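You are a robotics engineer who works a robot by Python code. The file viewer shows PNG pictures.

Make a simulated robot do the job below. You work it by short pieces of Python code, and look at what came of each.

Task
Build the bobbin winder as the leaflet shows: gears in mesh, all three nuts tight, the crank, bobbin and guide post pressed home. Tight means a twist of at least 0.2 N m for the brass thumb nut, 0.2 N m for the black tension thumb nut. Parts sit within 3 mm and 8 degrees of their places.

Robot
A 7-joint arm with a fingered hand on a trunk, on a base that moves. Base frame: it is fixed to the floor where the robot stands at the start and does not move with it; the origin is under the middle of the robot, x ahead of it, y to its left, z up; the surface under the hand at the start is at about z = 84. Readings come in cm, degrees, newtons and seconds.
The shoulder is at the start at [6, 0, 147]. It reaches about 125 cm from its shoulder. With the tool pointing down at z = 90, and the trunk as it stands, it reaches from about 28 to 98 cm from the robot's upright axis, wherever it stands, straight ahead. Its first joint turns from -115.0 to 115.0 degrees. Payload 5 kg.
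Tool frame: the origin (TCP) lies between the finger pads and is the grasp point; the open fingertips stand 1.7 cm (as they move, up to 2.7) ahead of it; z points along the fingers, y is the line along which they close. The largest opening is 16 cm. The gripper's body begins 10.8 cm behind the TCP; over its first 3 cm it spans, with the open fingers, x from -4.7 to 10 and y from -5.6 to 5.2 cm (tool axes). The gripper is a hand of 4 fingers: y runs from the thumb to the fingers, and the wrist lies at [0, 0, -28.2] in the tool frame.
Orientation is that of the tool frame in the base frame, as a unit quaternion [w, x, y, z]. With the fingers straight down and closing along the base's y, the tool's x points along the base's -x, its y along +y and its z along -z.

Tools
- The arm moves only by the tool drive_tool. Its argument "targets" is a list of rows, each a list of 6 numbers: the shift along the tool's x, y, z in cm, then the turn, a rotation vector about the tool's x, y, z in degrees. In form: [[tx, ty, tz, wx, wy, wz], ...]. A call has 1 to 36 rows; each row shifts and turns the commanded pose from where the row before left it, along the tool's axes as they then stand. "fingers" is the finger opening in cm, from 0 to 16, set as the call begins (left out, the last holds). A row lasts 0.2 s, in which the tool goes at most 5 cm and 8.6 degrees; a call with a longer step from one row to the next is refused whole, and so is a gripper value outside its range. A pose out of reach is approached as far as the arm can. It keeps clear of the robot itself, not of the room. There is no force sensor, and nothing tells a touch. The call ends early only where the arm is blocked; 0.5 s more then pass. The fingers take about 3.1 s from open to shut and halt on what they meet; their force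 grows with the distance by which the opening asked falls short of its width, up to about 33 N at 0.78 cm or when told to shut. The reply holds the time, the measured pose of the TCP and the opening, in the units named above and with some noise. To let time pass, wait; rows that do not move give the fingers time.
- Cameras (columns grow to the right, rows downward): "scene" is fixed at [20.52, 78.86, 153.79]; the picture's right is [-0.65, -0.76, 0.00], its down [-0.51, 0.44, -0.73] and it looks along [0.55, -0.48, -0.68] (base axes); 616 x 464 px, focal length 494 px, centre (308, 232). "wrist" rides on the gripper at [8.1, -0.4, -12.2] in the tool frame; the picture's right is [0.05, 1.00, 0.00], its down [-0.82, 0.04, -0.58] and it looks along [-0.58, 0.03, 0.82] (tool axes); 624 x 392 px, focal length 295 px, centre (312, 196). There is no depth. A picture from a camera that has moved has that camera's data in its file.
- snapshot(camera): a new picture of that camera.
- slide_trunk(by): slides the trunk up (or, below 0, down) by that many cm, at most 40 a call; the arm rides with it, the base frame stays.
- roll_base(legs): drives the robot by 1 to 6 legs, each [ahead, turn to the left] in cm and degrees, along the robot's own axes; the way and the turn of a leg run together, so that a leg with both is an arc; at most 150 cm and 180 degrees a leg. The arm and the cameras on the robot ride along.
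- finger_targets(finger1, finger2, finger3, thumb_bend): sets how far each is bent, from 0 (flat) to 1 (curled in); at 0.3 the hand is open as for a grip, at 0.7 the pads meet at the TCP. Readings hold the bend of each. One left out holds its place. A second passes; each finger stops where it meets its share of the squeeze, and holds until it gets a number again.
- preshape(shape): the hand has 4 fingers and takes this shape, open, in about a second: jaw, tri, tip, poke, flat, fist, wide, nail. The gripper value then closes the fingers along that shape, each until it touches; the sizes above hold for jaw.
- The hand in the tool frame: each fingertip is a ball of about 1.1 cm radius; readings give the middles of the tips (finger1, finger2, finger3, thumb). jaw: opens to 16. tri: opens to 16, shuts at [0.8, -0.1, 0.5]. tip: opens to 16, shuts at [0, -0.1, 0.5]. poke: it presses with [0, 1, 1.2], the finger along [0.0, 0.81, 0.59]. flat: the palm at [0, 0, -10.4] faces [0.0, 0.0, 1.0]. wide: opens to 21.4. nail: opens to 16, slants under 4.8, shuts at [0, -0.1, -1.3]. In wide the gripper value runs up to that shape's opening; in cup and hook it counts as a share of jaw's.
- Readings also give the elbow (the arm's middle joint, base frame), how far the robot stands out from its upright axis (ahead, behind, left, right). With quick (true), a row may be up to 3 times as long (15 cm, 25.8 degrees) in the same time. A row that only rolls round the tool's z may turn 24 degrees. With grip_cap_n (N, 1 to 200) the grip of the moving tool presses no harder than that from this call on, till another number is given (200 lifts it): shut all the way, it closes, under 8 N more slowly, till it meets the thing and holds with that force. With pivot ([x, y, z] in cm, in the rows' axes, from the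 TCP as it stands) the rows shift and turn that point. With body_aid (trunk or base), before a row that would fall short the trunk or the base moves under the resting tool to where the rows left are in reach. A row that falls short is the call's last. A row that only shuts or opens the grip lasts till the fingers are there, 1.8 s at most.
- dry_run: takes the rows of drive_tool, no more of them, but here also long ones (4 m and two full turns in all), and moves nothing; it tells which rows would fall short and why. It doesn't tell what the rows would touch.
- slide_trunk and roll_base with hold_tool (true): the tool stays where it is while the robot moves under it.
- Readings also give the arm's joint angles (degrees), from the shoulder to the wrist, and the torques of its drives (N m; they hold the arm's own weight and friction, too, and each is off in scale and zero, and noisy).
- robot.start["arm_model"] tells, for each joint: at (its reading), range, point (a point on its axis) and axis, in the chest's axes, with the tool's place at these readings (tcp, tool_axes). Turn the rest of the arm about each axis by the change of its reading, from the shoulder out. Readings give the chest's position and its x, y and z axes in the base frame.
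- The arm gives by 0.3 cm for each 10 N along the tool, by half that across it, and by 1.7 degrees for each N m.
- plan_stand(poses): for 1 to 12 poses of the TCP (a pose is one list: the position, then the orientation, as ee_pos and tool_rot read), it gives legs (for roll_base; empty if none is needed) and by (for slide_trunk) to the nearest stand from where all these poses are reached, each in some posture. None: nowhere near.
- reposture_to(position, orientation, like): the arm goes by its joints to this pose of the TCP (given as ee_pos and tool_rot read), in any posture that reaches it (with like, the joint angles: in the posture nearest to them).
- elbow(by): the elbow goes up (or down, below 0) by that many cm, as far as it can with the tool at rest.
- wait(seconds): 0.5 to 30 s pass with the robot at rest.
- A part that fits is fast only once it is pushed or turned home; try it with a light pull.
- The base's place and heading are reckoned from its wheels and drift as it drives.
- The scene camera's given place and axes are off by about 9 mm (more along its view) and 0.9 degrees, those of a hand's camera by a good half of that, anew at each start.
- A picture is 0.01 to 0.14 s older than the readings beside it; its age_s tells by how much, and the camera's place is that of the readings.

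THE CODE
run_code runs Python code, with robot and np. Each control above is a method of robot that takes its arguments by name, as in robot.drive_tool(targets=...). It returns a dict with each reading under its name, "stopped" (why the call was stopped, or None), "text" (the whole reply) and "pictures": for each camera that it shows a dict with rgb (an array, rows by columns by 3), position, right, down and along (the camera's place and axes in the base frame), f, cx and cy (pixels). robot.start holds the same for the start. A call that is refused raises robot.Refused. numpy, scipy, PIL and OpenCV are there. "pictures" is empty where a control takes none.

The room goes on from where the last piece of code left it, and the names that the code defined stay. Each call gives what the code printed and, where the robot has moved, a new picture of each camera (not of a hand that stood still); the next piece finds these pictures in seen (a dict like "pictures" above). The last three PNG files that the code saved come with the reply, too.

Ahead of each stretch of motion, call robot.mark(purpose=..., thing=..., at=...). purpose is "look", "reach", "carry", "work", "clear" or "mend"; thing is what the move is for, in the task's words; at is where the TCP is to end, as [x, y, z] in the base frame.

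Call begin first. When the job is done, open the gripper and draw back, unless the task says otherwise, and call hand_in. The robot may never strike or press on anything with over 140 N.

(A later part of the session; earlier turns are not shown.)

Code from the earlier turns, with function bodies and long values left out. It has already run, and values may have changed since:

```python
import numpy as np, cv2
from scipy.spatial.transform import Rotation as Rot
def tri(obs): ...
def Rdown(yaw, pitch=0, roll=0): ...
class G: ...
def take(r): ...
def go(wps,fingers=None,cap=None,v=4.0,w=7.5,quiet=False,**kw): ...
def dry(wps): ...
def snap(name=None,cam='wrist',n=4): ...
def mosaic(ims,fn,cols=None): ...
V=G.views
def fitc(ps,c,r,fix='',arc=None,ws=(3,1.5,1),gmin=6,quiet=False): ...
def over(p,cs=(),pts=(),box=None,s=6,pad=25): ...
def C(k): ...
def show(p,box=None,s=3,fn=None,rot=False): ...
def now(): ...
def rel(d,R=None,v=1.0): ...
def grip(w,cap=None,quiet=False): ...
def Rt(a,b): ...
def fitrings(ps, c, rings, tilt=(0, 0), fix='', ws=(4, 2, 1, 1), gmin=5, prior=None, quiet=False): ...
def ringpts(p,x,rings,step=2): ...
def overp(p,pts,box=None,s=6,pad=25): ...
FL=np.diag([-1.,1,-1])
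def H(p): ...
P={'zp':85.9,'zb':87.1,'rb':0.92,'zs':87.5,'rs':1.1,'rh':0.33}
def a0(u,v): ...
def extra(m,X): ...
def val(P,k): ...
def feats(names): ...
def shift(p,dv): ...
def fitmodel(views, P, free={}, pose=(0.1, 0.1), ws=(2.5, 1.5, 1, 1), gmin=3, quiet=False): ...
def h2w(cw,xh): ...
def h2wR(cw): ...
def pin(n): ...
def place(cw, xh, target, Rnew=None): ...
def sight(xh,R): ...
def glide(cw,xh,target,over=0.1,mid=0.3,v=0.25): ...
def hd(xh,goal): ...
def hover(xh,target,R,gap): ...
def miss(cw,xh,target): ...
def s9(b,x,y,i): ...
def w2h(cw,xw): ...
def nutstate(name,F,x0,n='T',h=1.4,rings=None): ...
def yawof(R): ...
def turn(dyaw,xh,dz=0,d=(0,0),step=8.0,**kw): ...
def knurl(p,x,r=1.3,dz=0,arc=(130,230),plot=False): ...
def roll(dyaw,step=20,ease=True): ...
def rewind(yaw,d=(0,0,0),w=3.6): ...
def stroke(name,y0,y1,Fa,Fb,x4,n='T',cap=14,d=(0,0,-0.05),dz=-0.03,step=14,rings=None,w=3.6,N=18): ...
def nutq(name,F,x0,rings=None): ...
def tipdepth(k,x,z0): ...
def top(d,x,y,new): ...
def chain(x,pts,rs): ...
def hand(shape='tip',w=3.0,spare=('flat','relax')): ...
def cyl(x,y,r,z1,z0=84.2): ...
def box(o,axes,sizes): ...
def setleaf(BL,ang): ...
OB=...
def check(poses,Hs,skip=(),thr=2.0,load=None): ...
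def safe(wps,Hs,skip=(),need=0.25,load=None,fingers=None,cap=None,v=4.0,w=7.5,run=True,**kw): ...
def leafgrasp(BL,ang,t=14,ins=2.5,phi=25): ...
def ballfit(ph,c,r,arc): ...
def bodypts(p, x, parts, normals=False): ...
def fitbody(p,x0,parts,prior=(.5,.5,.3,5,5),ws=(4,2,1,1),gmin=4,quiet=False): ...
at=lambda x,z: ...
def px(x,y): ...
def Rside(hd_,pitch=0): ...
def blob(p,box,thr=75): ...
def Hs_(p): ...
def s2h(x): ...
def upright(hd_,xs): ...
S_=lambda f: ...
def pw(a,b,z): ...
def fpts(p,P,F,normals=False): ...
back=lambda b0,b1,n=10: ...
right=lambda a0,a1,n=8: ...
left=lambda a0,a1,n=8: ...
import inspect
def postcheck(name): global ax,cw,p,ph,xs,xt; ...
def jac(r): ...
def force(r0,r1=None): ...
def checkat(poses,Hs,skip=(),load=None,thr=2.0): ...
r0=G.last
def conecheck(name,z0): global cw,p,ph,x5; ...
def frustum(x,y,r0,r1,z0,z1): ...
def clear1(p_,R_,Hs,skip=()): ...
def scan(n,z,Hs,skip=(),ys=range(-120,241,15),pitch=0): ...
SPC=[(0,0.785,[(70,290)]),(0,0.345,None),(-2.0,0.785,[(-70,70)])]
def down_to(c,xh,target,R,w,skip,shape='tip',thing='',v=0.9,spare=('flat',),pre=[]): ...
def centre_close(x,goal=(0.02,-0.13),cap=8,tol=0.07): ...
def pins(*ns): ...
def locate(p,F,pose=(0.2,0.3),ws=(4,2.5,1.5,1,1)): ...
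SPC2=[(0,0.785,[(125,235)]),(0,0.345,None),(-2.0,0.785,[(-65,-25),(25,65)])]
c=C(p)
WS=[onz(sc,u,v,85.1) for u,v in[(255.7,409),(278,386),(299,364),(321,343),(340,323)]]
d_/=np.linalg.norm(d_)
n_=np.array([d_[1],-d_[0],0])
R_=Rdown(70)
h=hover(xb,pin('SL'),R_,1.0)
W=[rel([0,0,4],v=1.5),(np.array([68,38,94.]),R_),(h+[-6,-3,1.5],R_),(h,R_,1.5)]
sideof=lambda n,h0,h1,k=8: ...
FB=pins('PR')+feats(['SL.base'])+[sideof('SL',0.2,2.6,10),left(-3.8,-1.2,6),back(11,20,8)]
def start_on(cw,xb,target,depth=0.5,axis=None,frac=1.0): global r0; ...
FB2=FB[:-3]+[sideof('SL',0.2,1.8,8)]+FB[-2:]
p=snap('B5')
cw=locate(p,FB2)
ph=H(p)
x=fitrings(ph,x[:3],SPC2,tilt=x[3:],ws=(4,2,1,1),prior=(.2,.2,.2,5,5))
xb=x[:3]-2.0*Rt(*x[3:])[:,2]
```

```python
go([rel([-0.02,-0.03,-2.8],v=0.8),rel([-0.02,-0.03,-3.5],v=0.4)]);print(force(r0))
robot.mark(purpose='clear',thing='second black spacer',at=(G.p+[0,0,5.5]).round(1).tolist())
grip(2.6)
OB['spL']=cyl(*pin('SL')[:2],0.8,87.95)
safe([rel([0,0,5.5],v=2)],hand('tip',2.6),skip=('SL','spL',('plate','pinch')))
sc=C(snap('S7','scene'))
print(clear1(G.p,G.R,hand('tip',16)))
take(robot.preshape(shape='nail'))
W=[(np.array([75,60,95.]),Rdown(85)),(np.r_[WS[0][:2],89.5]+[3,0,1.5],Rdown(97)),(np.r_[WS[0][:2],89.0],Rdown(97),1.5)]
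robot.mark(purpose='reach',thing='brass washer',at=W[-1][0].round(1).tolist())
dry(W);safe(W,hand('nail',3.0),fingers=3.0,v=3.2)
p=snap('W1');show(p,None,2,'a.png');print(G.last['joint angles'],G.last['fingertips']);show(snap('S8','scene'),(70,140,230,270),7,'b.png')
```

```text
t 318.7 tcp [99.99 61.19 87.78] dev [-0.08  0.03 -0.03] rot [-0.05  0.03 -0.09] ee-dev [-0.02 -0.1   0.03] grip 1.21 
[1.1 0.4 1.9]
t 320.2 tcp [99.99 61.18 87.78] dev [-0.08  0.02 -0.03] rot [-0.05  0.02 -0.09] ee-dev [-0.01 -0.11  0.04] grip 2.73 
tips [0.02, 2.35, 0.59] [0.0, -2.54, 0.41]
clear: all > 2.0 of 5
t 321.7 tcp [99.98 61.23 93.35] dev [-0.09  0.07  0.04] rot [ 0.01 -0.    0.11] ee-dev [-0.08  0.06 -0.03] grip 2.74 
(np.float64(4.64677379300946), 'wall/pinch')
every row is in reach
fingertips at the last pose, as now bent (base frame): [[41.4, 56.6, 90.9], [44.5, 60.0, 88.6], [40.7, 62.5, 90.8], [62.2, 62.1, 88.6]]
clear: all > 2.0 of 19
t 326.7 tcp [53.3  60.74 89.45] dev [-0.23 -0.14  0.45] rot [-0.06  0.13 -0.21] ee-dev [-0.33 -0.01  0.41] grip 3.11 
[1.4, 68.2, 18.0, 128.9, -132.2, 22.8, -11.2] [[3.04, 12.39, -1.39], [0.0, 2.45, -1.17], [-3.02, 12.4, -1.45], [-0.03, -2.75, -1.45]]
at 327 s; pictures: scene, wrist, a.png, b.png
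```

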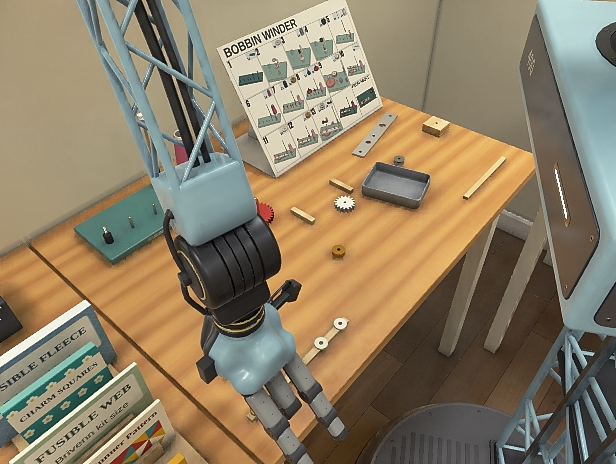

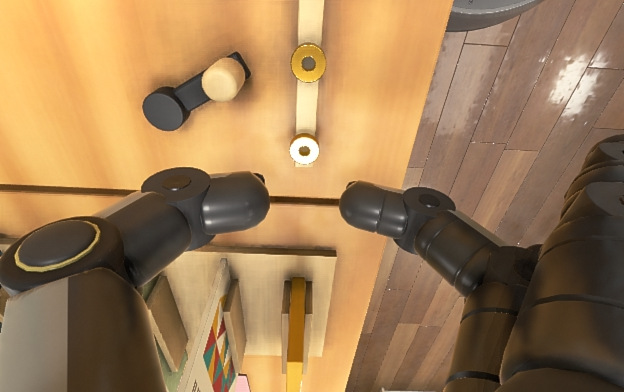

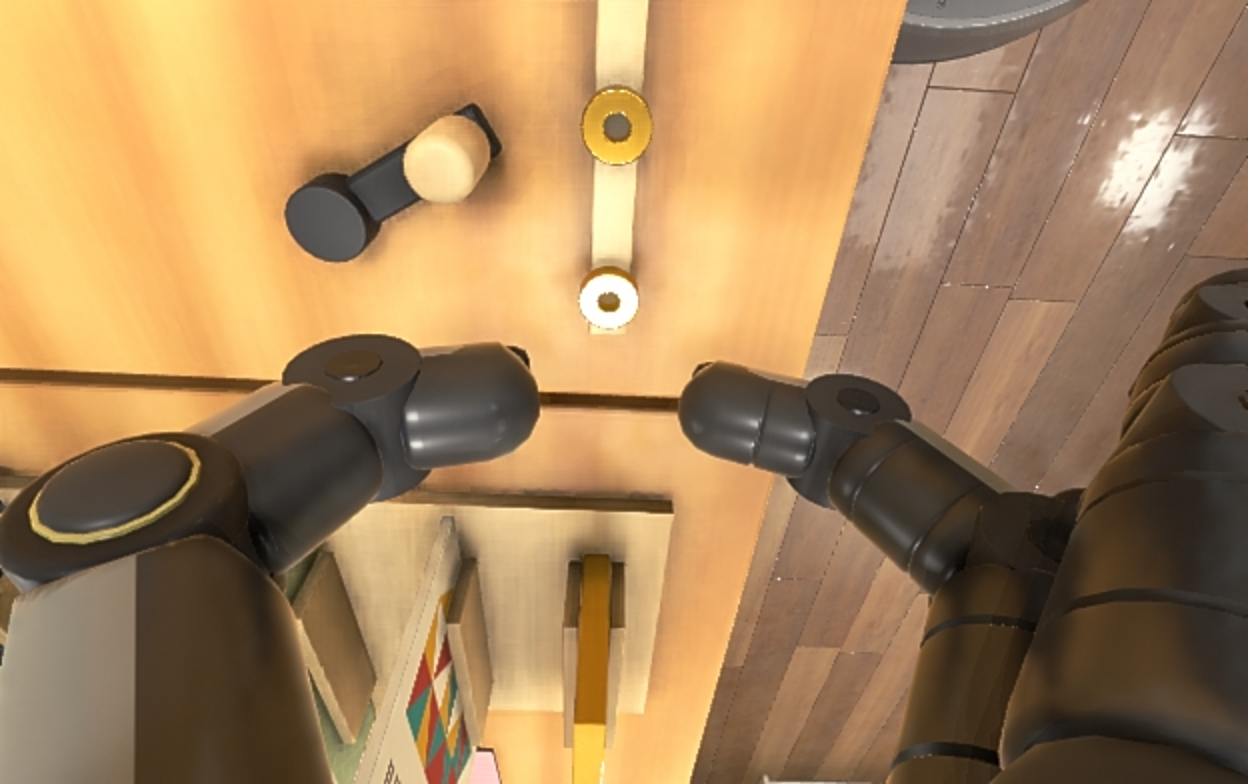

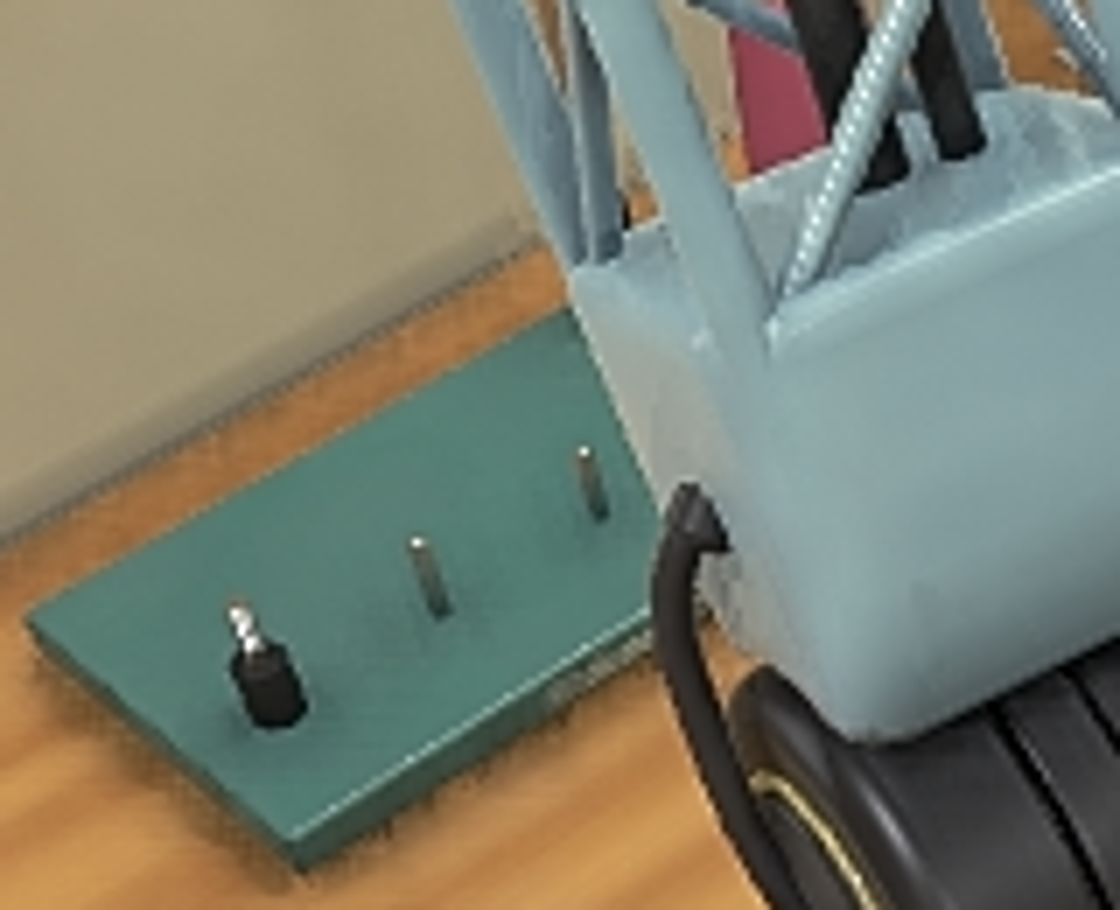

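```python
c=C(p);sc=C(V['S5']);cb=C(V['B2'])
X0,e=tri([(c,304.5,151),(sc,256,408.7)]);print(X0,e);X1,e=tri([(c,308.5,63.5),(sc,278.6,385.6)]);print(X1,e)
a0=fitc([c,sc],X0,1.0,ws=(2,1,1),arc=[(80,280)]);a1=fitc([c,sc],X1,1.0,ws=(2,1,1),arc=[(80,280)])
h0=fitc(c,a0[:3],0.35,fix='z',ws=(1.5,1));h1=fitc(c,a1[:3],0.35,fix='z',ws=(1.5,1));b0=fitc(c,a0[:3]-[0,0,0.3],a0[3],fix='xyr',arc=[(-50,50)],ws=(2,1))
mosaic([over(c,[a0,h0,b0],s=14,pad=10),over(c,[a1,h1],s=14,pad=10)],'a.png')
show(p,(130,35,270,145),7,'b.png');show(sc,(215,350,275,395),16,'c.png')
```

```text
[53.45 60.88 85.33] [array([ 0.4, -0.2]), array([-0.2, -0.1])]
[54.08 56.07 85.23] [array([-0.,  0.]), array([0., 0.])]
c [53.484, 60.845, 85.443] r 0.871 med 0.13 n 82
c [54.072, 56.09, 85.345] r 0.919 med 0.29 n 82
c [53.48, 60.855, 85.443] r 0.335 med 0.11 n 72
c [54.069, 56.077, 85.345] r 0.355 med 0.22 n 72
c [53.484, 60.845, 85.41] r 0.871 med 0.13 n 21
at 327 s; pictures: a.png, b.png, c.png
```

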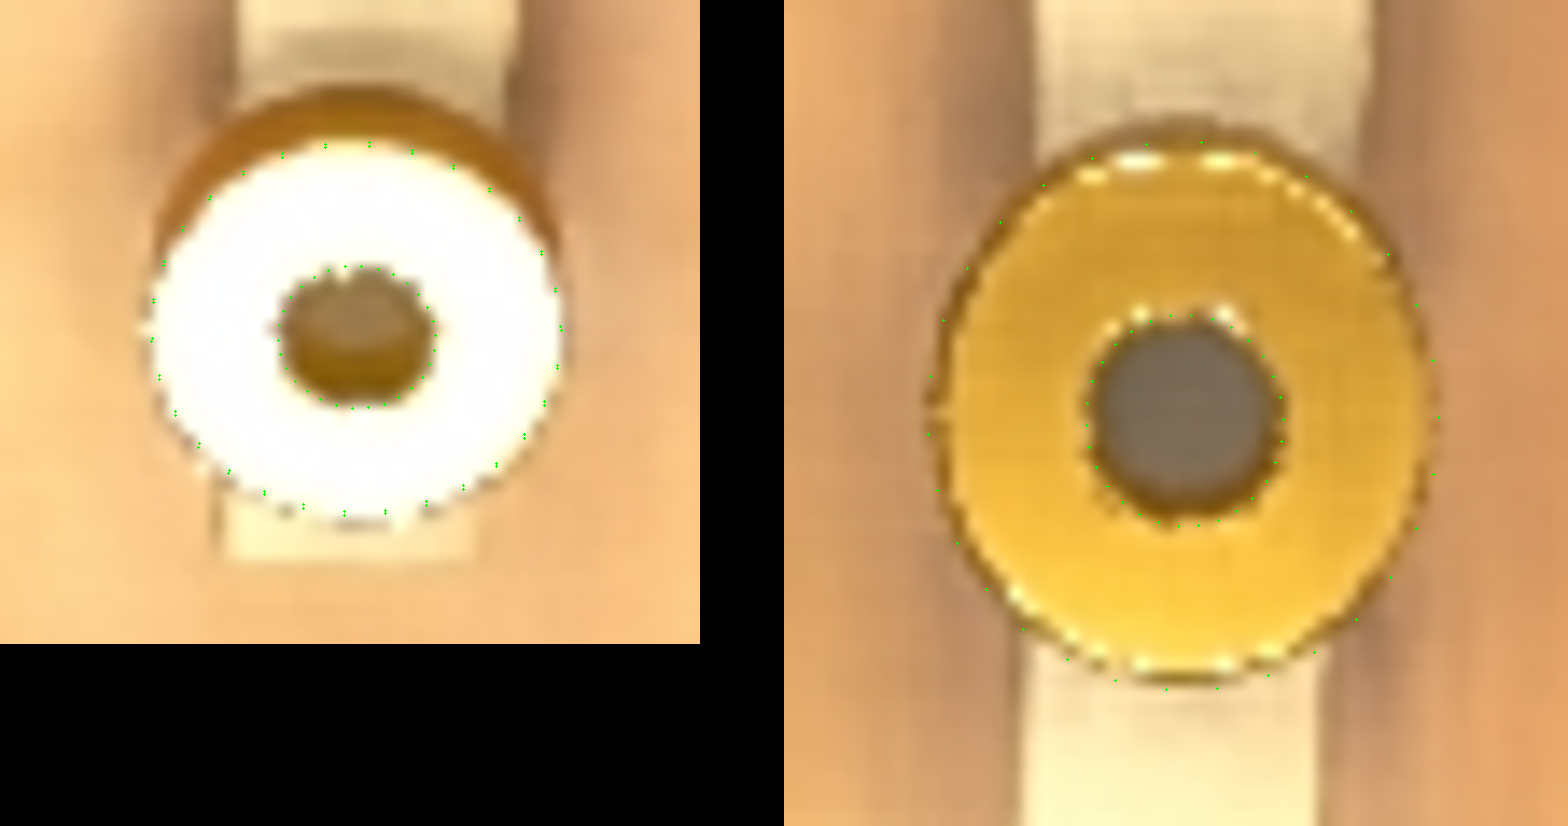

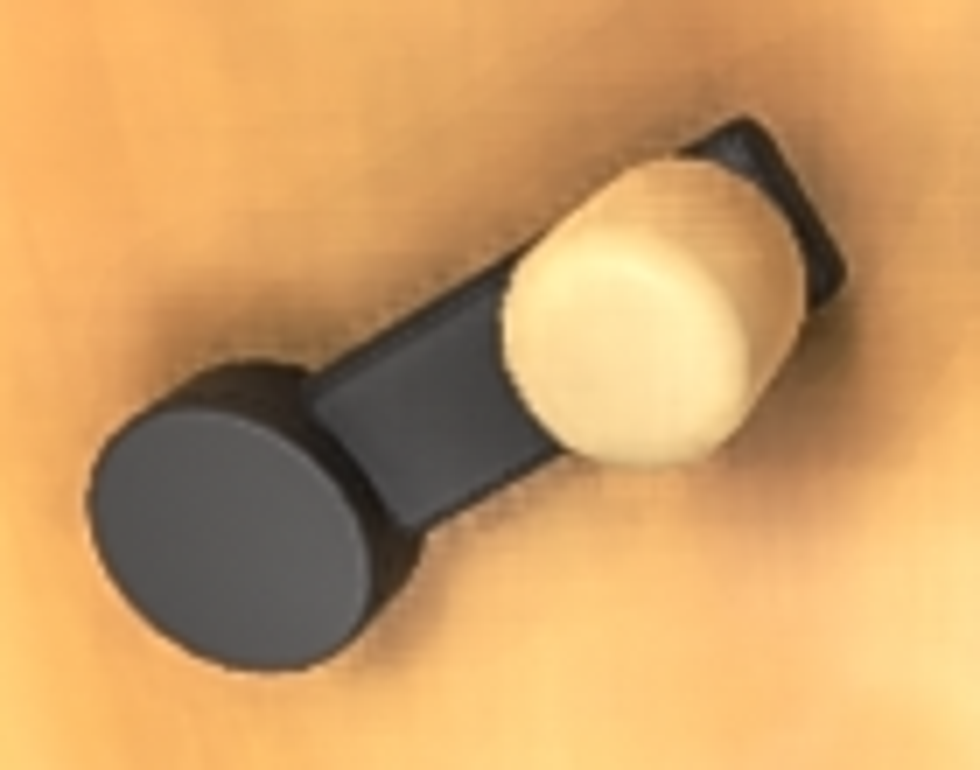

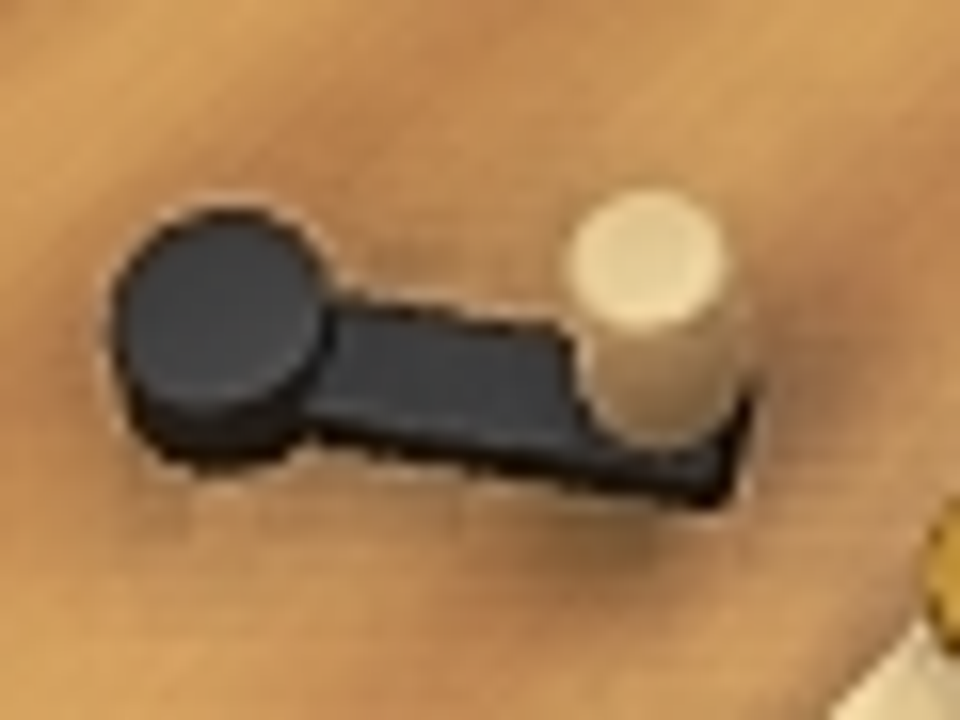

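```python
hub,e=tri([(c,163,107.5),(sc,228.8,369.3)]);knob,e2=tri([(c,219.3,84.3),(sc,255.4,366.2)]);print(hub,e,knob,e2)
hubc=fitc([c,sc],hub,1.05,ws=(2,1,1),arc=[(90,270)]);knobc=fitc([c,sc],knob-[0,0,0.1],0.8,ws=(2,1,1),arc=[(90,270)])
OB.pop('crank');OB['knob']=cyl(*knob[:2],0.9,knob[2]+0.1);OB['hub']=cyl(*hub[:2],1.15,hub[2]+0.1)
d_=knob-hub;d_[2]=0;d_/=np.linalg.norm(d_);n_=np.array([d_[1],-d_[0],0]);OB['carm']=box(np.r_[(hub-0.8*n_)[:2],84.1],[d_,n_,[0,0,1]],[5.3,1.6,1.0])
BW=[(0,0.89,[(80,280)]),(0,0.335,None),(-0.5,0.89,[(-55,55)])]
x=fitrings(c,[53.48,60.85,85.4],BW,fix='ab',ws=(2,1,1),prior=(.3,.3,.1,1,1))
down_to(c,[0.02,-0.13,0.55],x[:3],Rdown(97),3.0,('w0','rail',('table','pinch')),shape='nail',thing='brass washer')
p=snap('W2');ph=H(p);x=fitrings(ph,[0.02,-0.13,0.55],BW,fix='ab',ws=(6,3,1.5,1));overp(ph,ringpts(ph,x,BW),s=8,pad=40).save('a.png');print(G.last['fingertips'])
```

```text
[61.73 59.9  84.8 ] [array([ 0.4, -0.1]), array([-0.1, -0.1])] [57.99 57.26 87.29] [array([ 0.4, -0.1]), array([-0.1, -0.1])]
c [61.594, 60.037, 85.206] r 1.098 med 0.17 n 74
c [58.035, 57.322, 87.205] r 0.788 med 0.27 n 74
c [53.483, 60.848, 85.404] tilt [0.0, 0.0] med 0.21 n 105
clear: table/spare 0.6@6, carm/pinch 1.2@6, hub/pinch 1.3@6, knob/pinch 1.9@3 of 7
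t 328.4 tcp [53.42 60.97 84.72] dev [-0.16  0.02  0.31] rot [ 0.04  0.13 -0.13] ee-dev [-0.19  0.08  0.35] grip 3.11 
c [-0.034, -0.031, 0.671] tilt [0.0, 0.0] med 0.31 n 100
[[3.04, 12.39, -1.39], [0.0, 2.45, -1.17], [-3.02, 12.4, -1.45], [-0.03, -2.75, -1.45]]
at 328 s; pictures: scene, wrist, a.png
```

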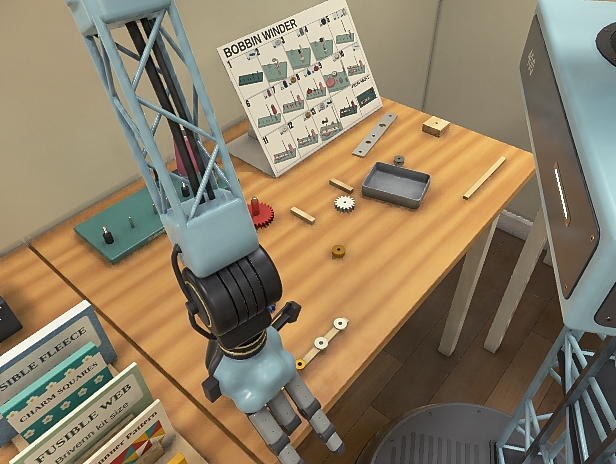

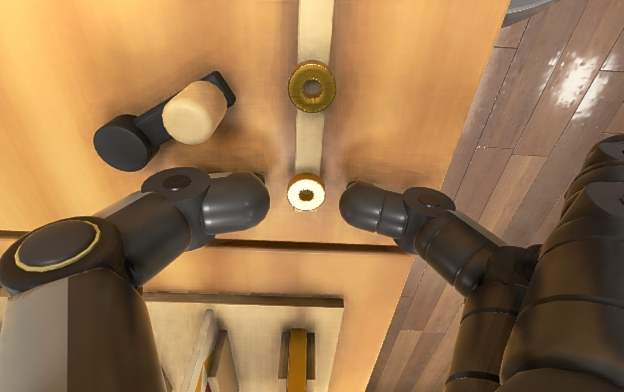

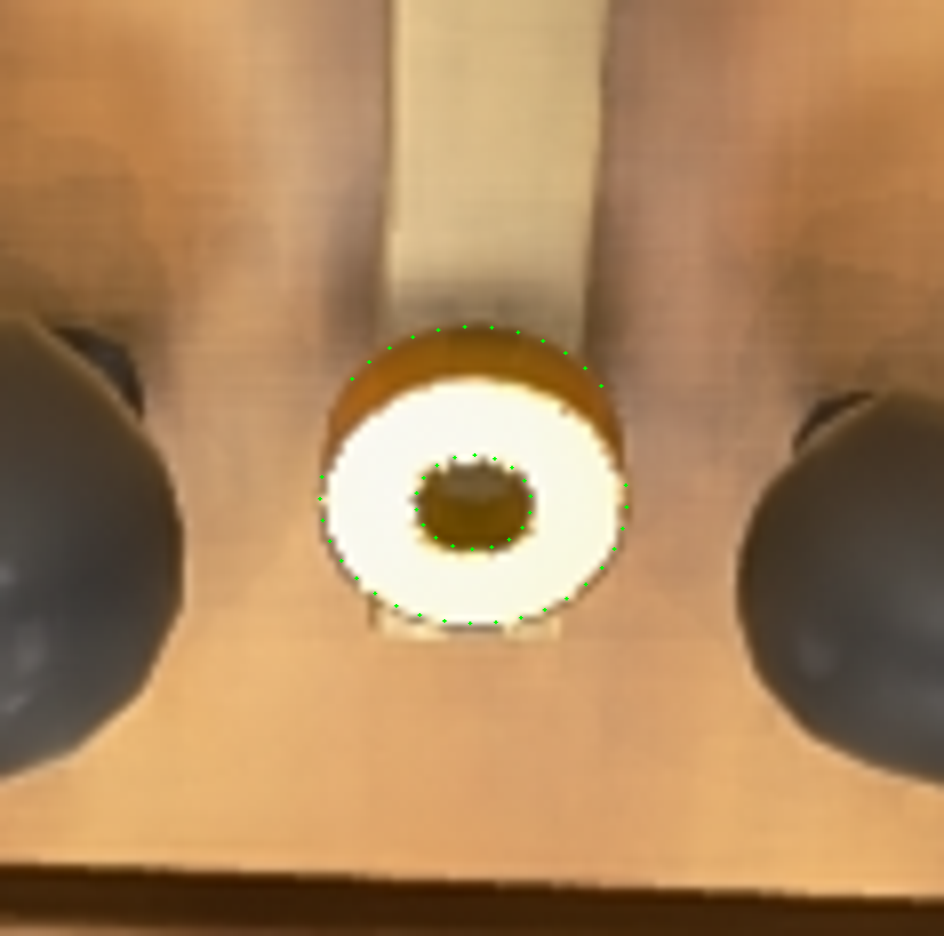

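```python
grip(0,5)
robot.mark(purpose='carry',thing='brass washer',at=(pin('PB')+[0,0,1]).round(1).tolist())
p=snap('W3');ph=H(p);x=fitrings(ph,x[:3],BW,ws=(3,1.5,1),prior=(.3,.3,.2,8,8));overp(ph,ringpts(ph,x,BW),s=8,pad=40).save('a.png')
OB.pop('w0')
for n in('PB','PW','PR'):
    print(n,[(y,'%.1f %s'%min(clear1(np.r_[pin(n)[:2],z],Rdown(y),hand('nail',2.8),(n,('plate','pinch'),'table')) for z in(86.3,87.5,89))) for y in(90,97,105,112,120)])
```

```text
t 330.1 tcp [53.39 61.   84.81] dev [-0.19  0.05  0.4 ] rot [ 0.03  0.13 -0.33] ee-dev [-0.29  0.09  0.55] grip 1.1 
tips [-0.03, 1.42, -1.19] [-0.09, -1.96, -1.34]
c [-0.079, -0.293, 0.654] tilt [-1.7, 2.4] med 0.24 n 98
PB [(90, '-0.1 sleeve/pinch'), (97, '0.5 eyelet/body'), (105, '0.3 eyelet/body'), (112, '0.3 eyelet/body'), (120, '0.5 eyelet/body')]
PW [(90, '2.1 eyelet/body'), (97, '2.1 eyelet/body'), (105, '2.1 eyelet/cam'), (112, '1.1 eyelet/cam'), (120, '-0.1 eyelet/cam')]
PR [(90, '3.4 plate/spare'), (97, '3.7 plate/spare'), (105, '3.2 plate/spare'), (112, '2.7 plate/spare'), (120, '1.9 plate/spare')]
at 330 s; pictures: scene, wrist, a.png
```

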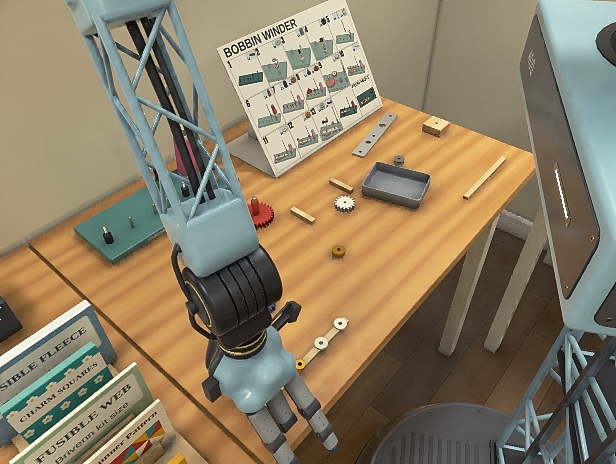

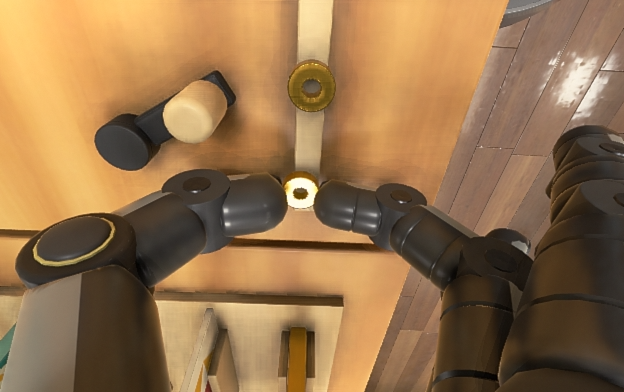

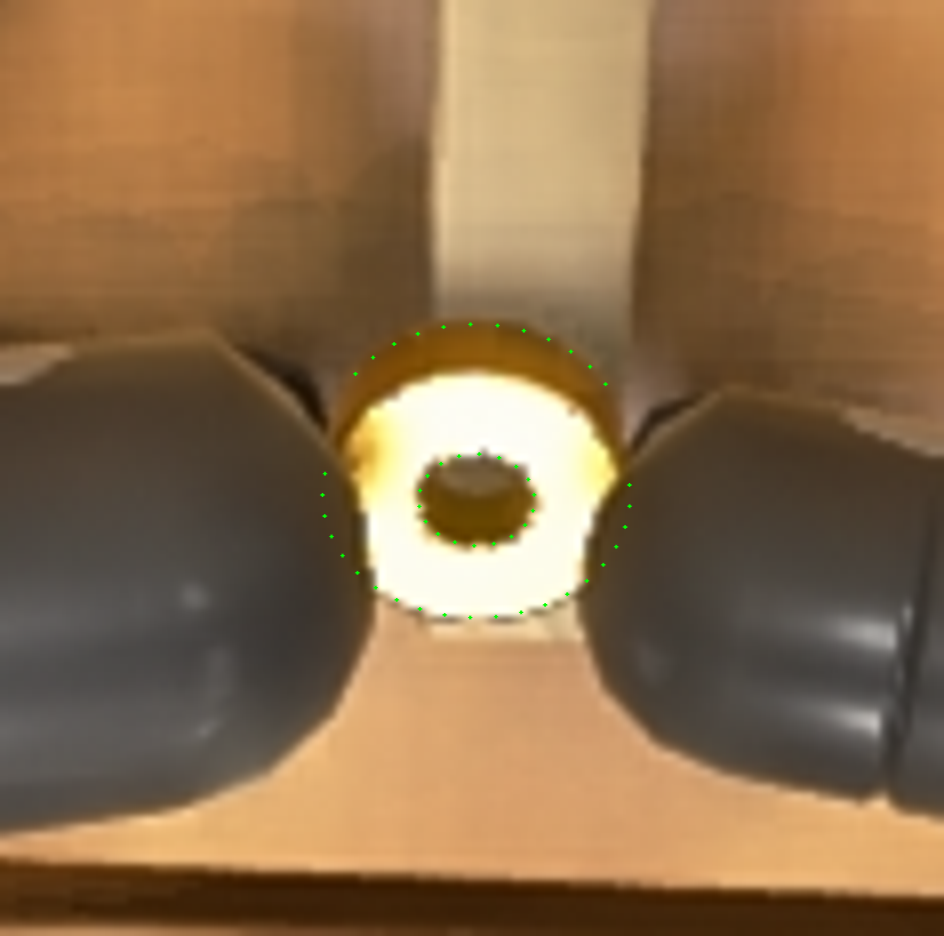

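```python
BW2=[(0,0.89,[(140,220)]),(0,0.335,None),(-0.5,0.89,[(-50,-25),(25,50)])]
def carry_hover(xb,n,R_,mid,Hs,load,thing,gap=1.0,skip=(),lift=(2.0,0.8),target=None,v=4.0):
    t=pin(n) if target is None else target
    h=hover(xb,t,R_,gap);W=[rel([0,0,lift[0]],v=lift[1])]+mid(h)+[(h,R_,1.5)]
    robot.mark(purpose='carry',thing=thing,at=h.round(1).tolist())
    safe(W,Hs,skip=['table']+list(skip),load=load,v=v)
xb=x[:3]-0.5*Rt(*x[3:])[:,2];G.pdev=np.array([-0.2,-0.03,0.06])
carry_hover(xb,'PR',Rdown(97),lambda h:[rel([1,0,6],v=2),(np.array([70,59,93.]),Rdown(97)),(h+[-6,0,2.2],Rdown(97))],hand('nail',1.2),[(0,-.3,-.4,0.9)],'brass washer',skip=['rail'])
p=snap('W4');show(p,None,2,'a.png');print(G.last['joint angles'])
```

```text
clear: PR/load 0.3@20, PR/pinch 1.3@19, carm/pinch 1.6@0, knob/pinch 1.8@0, hub/pinch 1.9@0 of 21
t 334.8 tcp [100.13  54.99  89.61] dev [-0.25 -0.11  0.18] rot [-0.25  0.1  -0.16] ee-dev [-0.25 -0.11  0.23] grip 1.02 
[0.4, 77.3, -23.3, 76.4, -138.3, -35.1, -13.4]
at 335 s; pictures: scene, wrist, a.png
```

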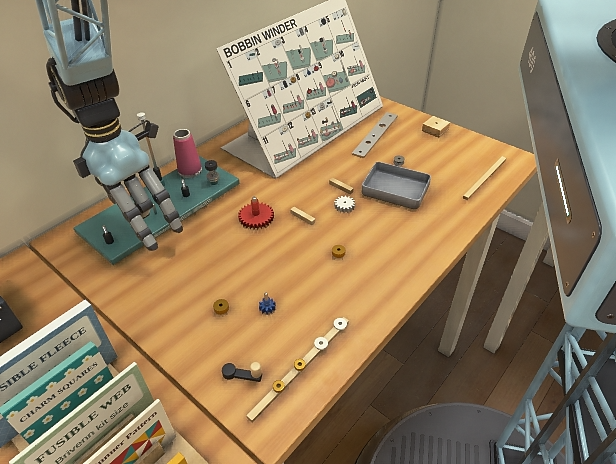

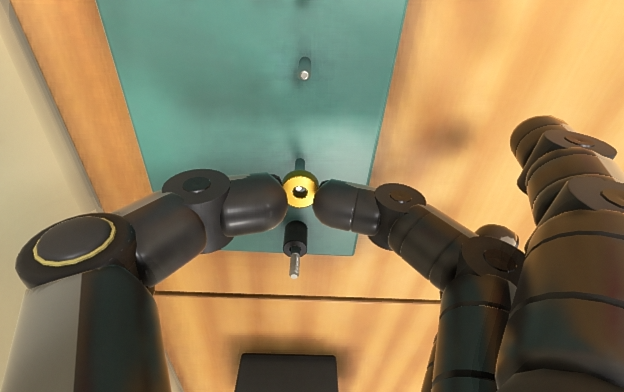

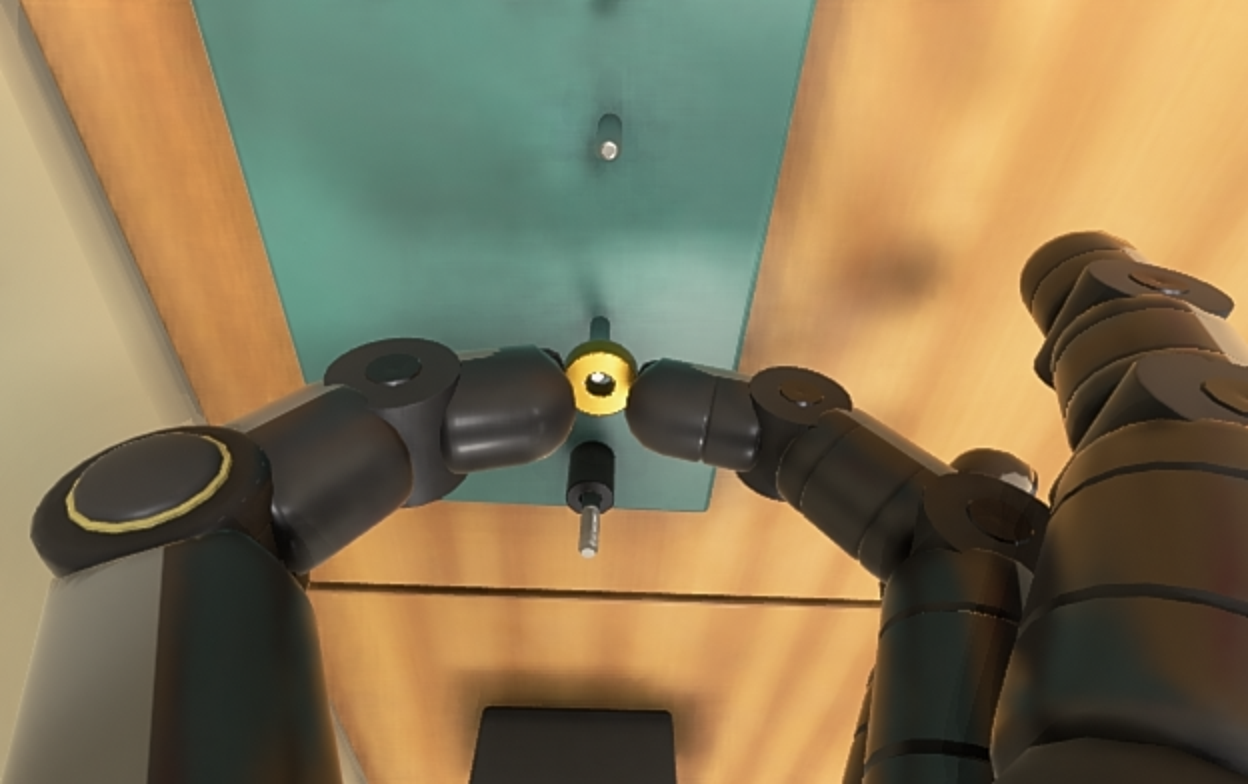

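```python
FPR=pins('PW')+feats(['PR.base','SL.tip','SL.upper'])+[sideof('PR',0.2,1.0,4),back(5,17,10),left(-4,-1.5,6),left(1.5,4.5,6)]
cw=locate(p,FPR);ph=H(p);x=fitrings(ph,x[:3],BW2,tilt=x[3:],ws=(3,2,1,1),prior=(.1,.1,.08,6,6))
xb=x[:3]-0.5*Rt(*x[3:])[:,2];miss(cw,xb,pin('PR'));print(h2wR(cw)@Rt(*x[3:])[:,2])
overp(cw,np.r_[fpts(cw,P,FPR),[h2w(cw,q) for q in ringpts(ph,x,BW2)]],s=4,pad=10).save('a.png');overp(ph,ringpts(ph,x,BW2,1),s=16,pad=14).save('b.png')
```

```text
view [-0.11, -0.036, 0.087, -0.21, -0.178, -0.245] sd [0.02, 0.02, 0.02, 0.09, 0.08, 0.04]
c [-0.208, -0.316, 0.753] tilt [-1.4, 2.8] med 0.15 n 70
gap 1.28 miss at meeting [-0.08 -0.1 ] pdev [-0.29 -0.18  0.24]
[-0.03  0.05  1.  ]
at 335 s; pictures: a.png, b.png
```

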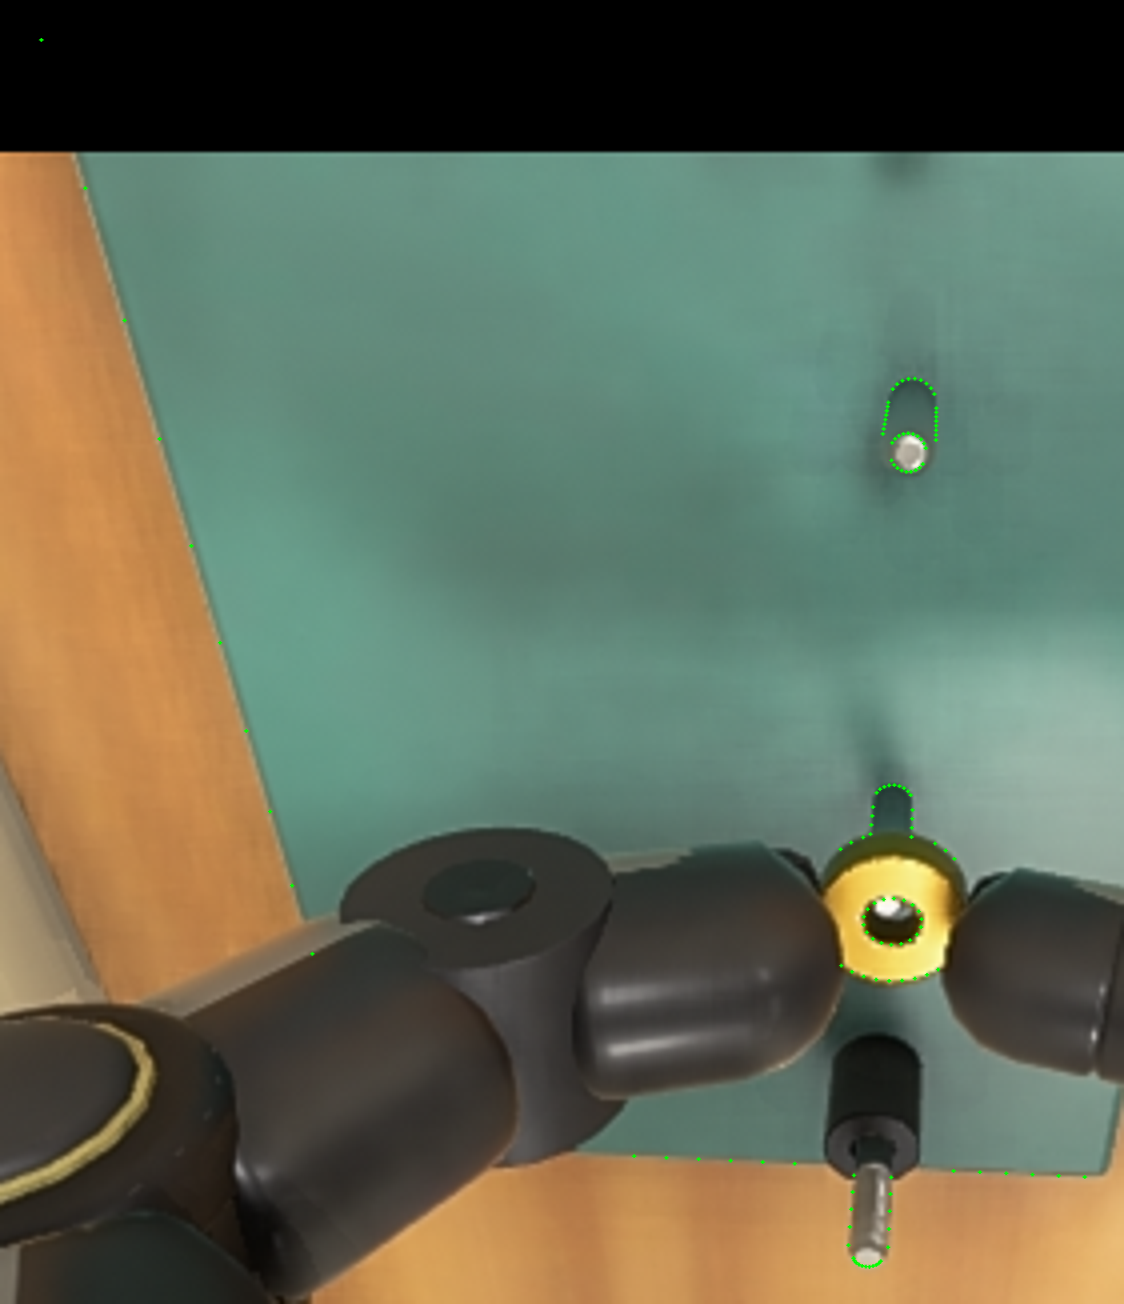

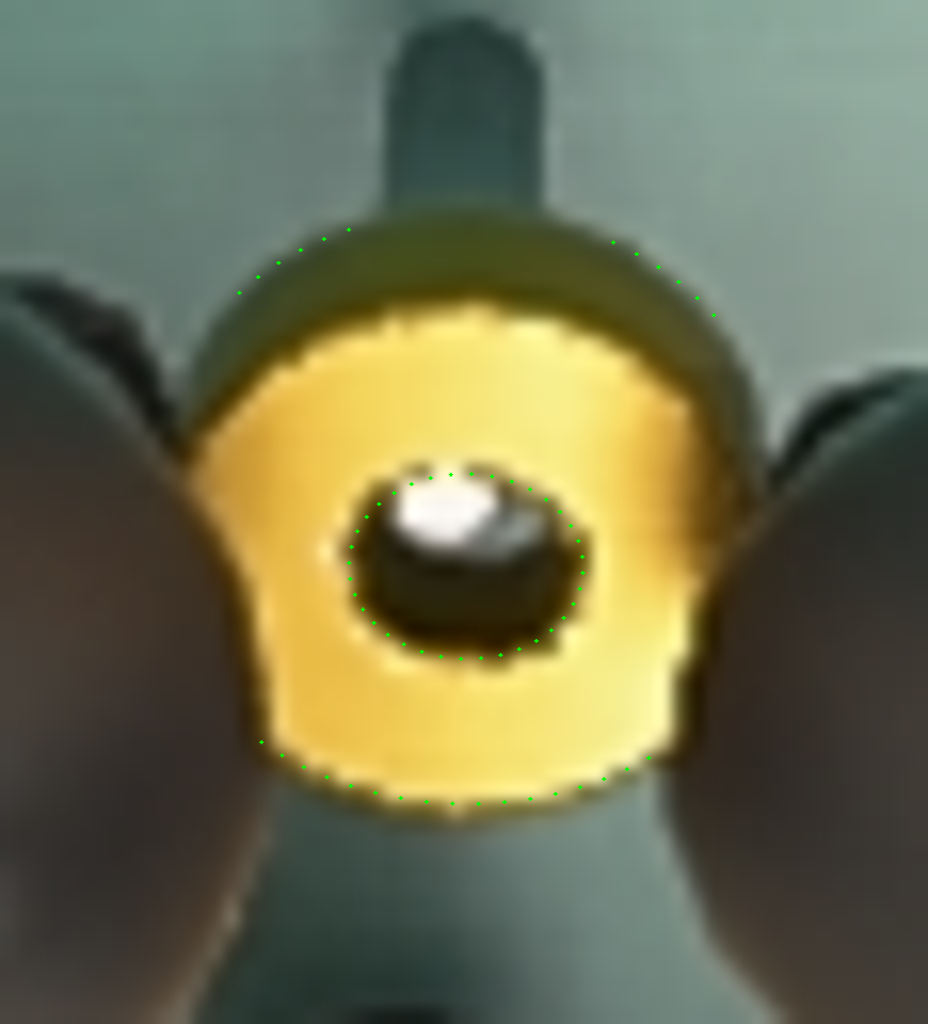

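```python
start_on(cw,xb,pin('PR'),depth=0.6)
def part_check(name,F,RG,th,n,prior=(.2,.2,.2,6,6),box=(220,120,390,290),target=None):
    global p,cw,ph,x,xb
    t=pin(n) if target is None else target
    p=snap(name);cw=locate(p,F);ph=H(p);x=fitrings(ph,x[:3],RG,tilt=x[3:],ws=(4,2,1,1),prior=prior)
    xb=x[:3]-th*Rt(*x[3:])[:,2];print('foot',h2w(cw,xb)-t,'top',h2w(cw,x[:3])-t)
    overp(cw,np.r_[fpts(cw,P,F),[h2w(cw,q) for q in ringpts(ph,x,RG)]],box=box,s=min(7,1500/(box[2]-box[0]))).save('a.png')
FPR2=[f for f in FPR if not(f[0]=='side' and f[1][0]=='PRx')]
part_check('W5',FPR2,BW2[::2],0.5,'PR')
```

```text
t 337.2 tcp [100.17  56.08  88.09] dev [-0.19 -0.02  0.62] rot [-0.18 -0.13 -0.14] ee-dev [-0.19  0.03  0.57] grip 1.14 
force [  2.3   1.7 -13.4]
view [-0.12, -0.034, 0.061, -0.177, -0.224, -0.337] sd [0.02, 0.02, 0.02, 0.09, 0.07, 0.04]
c [-0.906, -0.256, 2.046] tilt [3.2, 13.7] med 0.14 n 30
foot [ 0.05 -0.64  1.05] top [ 0.06 -0.51  1.54]
at 337 s; pictures: scene, wrist, a.png
```

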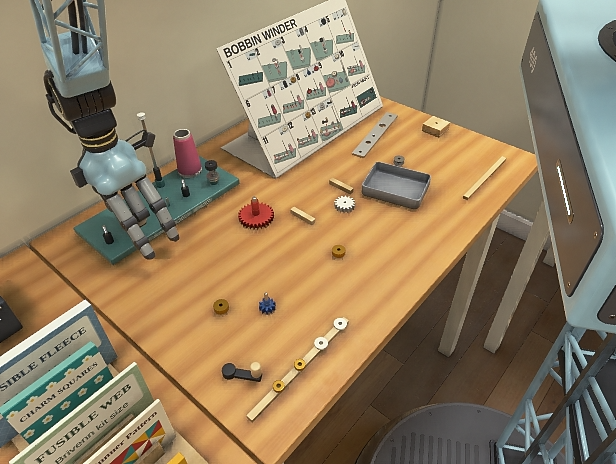

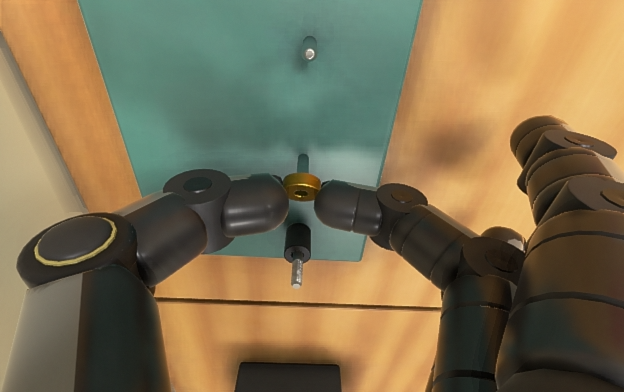

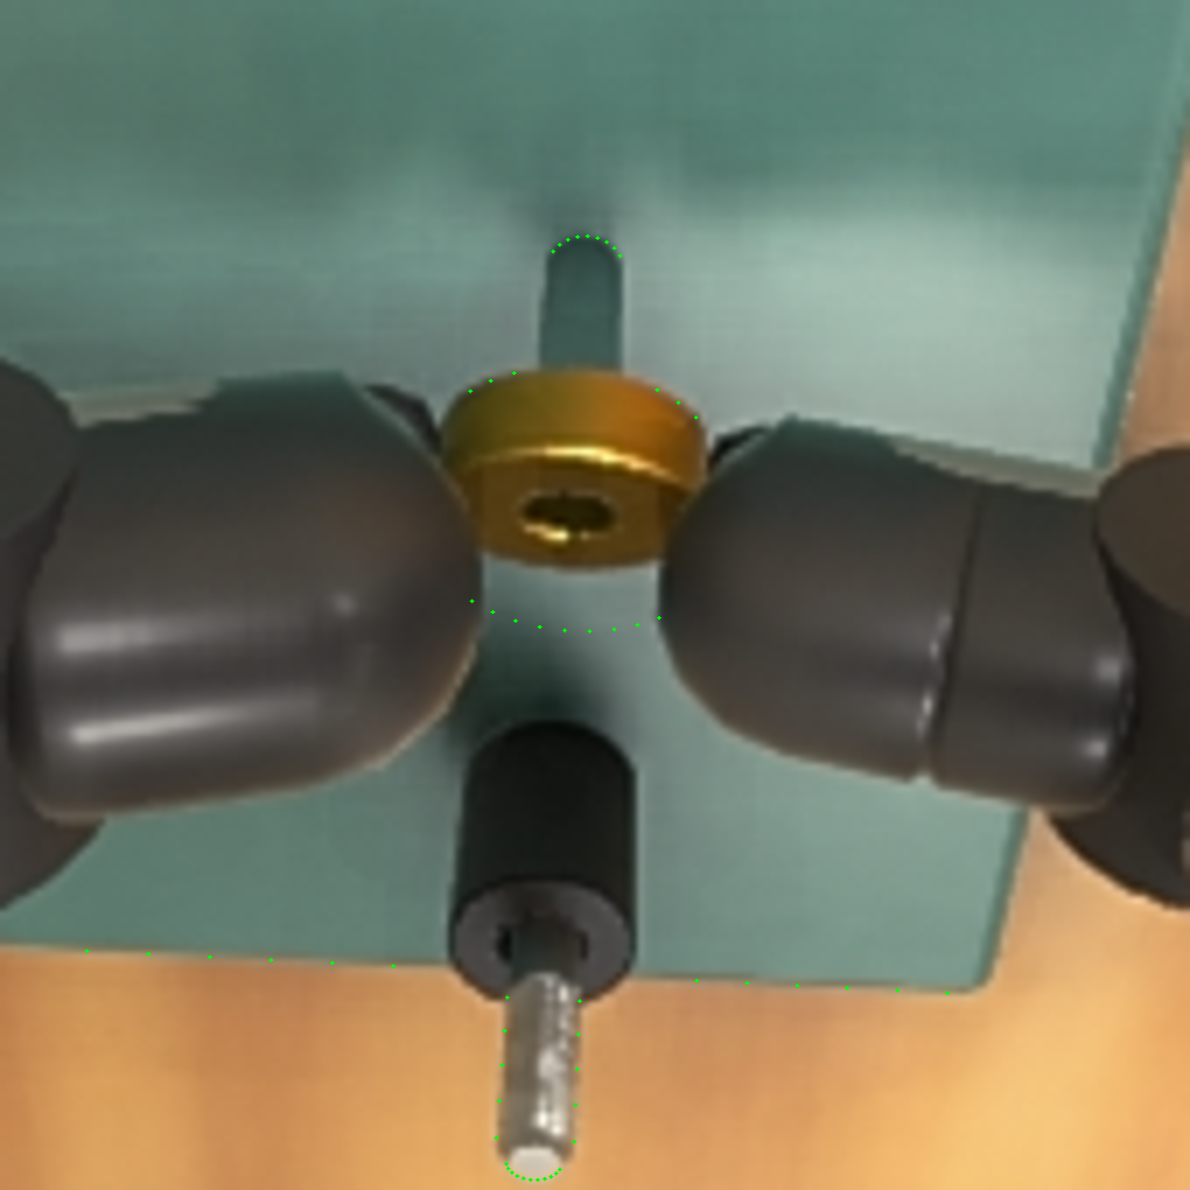

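```python
def fitw(ph,x0,r=0.89,th=0.5,rh=0.335,prior=(.2,.1,.15,8,15),ws=(3,2,1,1)):
    RG=[(0,r,[(145,215)]),(0,rh,None),(-th,r,[(-60,-25),(25,60)]),(0,r-0.03,[(-45,45)])]
    return fitrings(ph,x0[:3],RG,tilt=x0[3:],ws=ws,prior=prior),RG
x,RG=fitw(ph,[0.03,-0.3,0.75,0,28]);overp(ph,ringpts(ph,x,RG,1),s=18,pad=12).save('a.png')
axw=Rt(*x[3:])[:,2];print('top',h2w(cw,x[:3])-pin('PR'),'foot',h2w(cw,x[:3]-0.5*axw)-pin('PR'),'pin tip in hand',w2h(cw,pin('PR')),'pdev',h2w(cw,[0,0,0])-G.p)
```

```text
c [-0.688, -0.269, 1.525] tilt [1.2, 32.3] med 0.34 n 91
top [ 0.05 -0.3   1.02] foot [ 0.08 -0.57  0.6 ] pin tip in hand [-0.38 -0.24  0.51] pdev [-0.21 -0.08  0.66]
at 337 s; pictures: a.png
```

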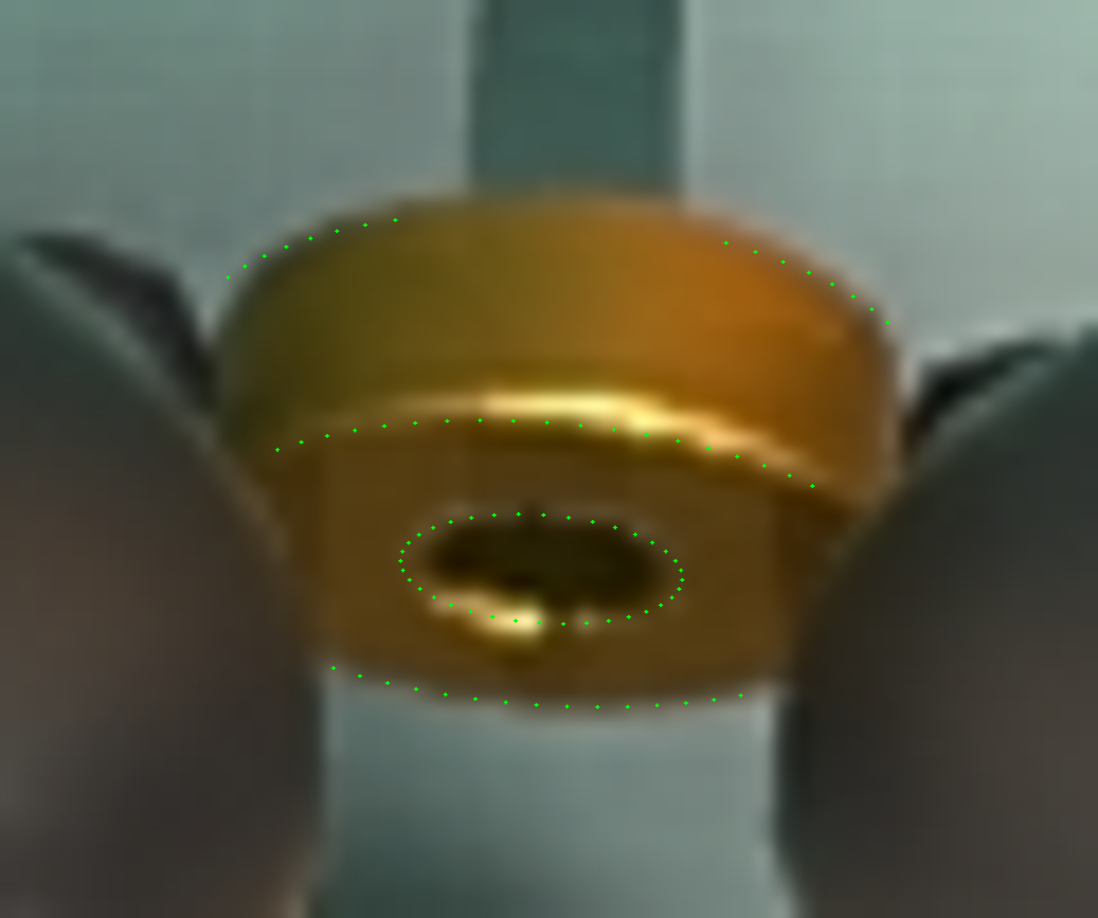

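```python
robot.mark(purpose='mend',thing='brass washer',at=(G.p+[0,-0.33,0.35]).round(1).tolist())
d=G.R@FL@np.array([-0.33,0.03,0])
go([rel(0.3*d+[0,0,0.35],v=0.2),rel(d+[0,0,0.38],v=0.1)]);print(force(r0))
def wcheck(name,F,n,tilt0,z=0.68,r=0.9,th=0.53,target=None):
    global p,cw,ph,x,xb
    t=pin(n) if target is None else target
    p=snap(name);cw=locate(p,F);ph=H(p)
    print('pin tip in hand',w2h(cw,t),'pdev',h2w(cw,[0,0,0])-G.p);show(p,(265,150,340,225),13,'a.png')
wcheck('W6',FPR2,'PR',15)
```

```text
t 339.1 tcp [100.09  55.72  87.99] dev [-0.28 -0.05  0.14] rot [-0.16 -0.09 -0.26] ee-dev [-0.39  0.19  0.06] grip 0.88 
[ 0.2 -0.6  0.5]
view [-0.113, 0.078, 0.08, -0.202, -0.136, -0.204] sd [0.02, 0.02, 0.02, 0.09, 0.07, 0.04]
pin tip in hand [-0.14 -0.38  0.6 ] pdev [-0.34 -0.01  0.19]
at 339 s; pictures: scene, wrist, a.png
```

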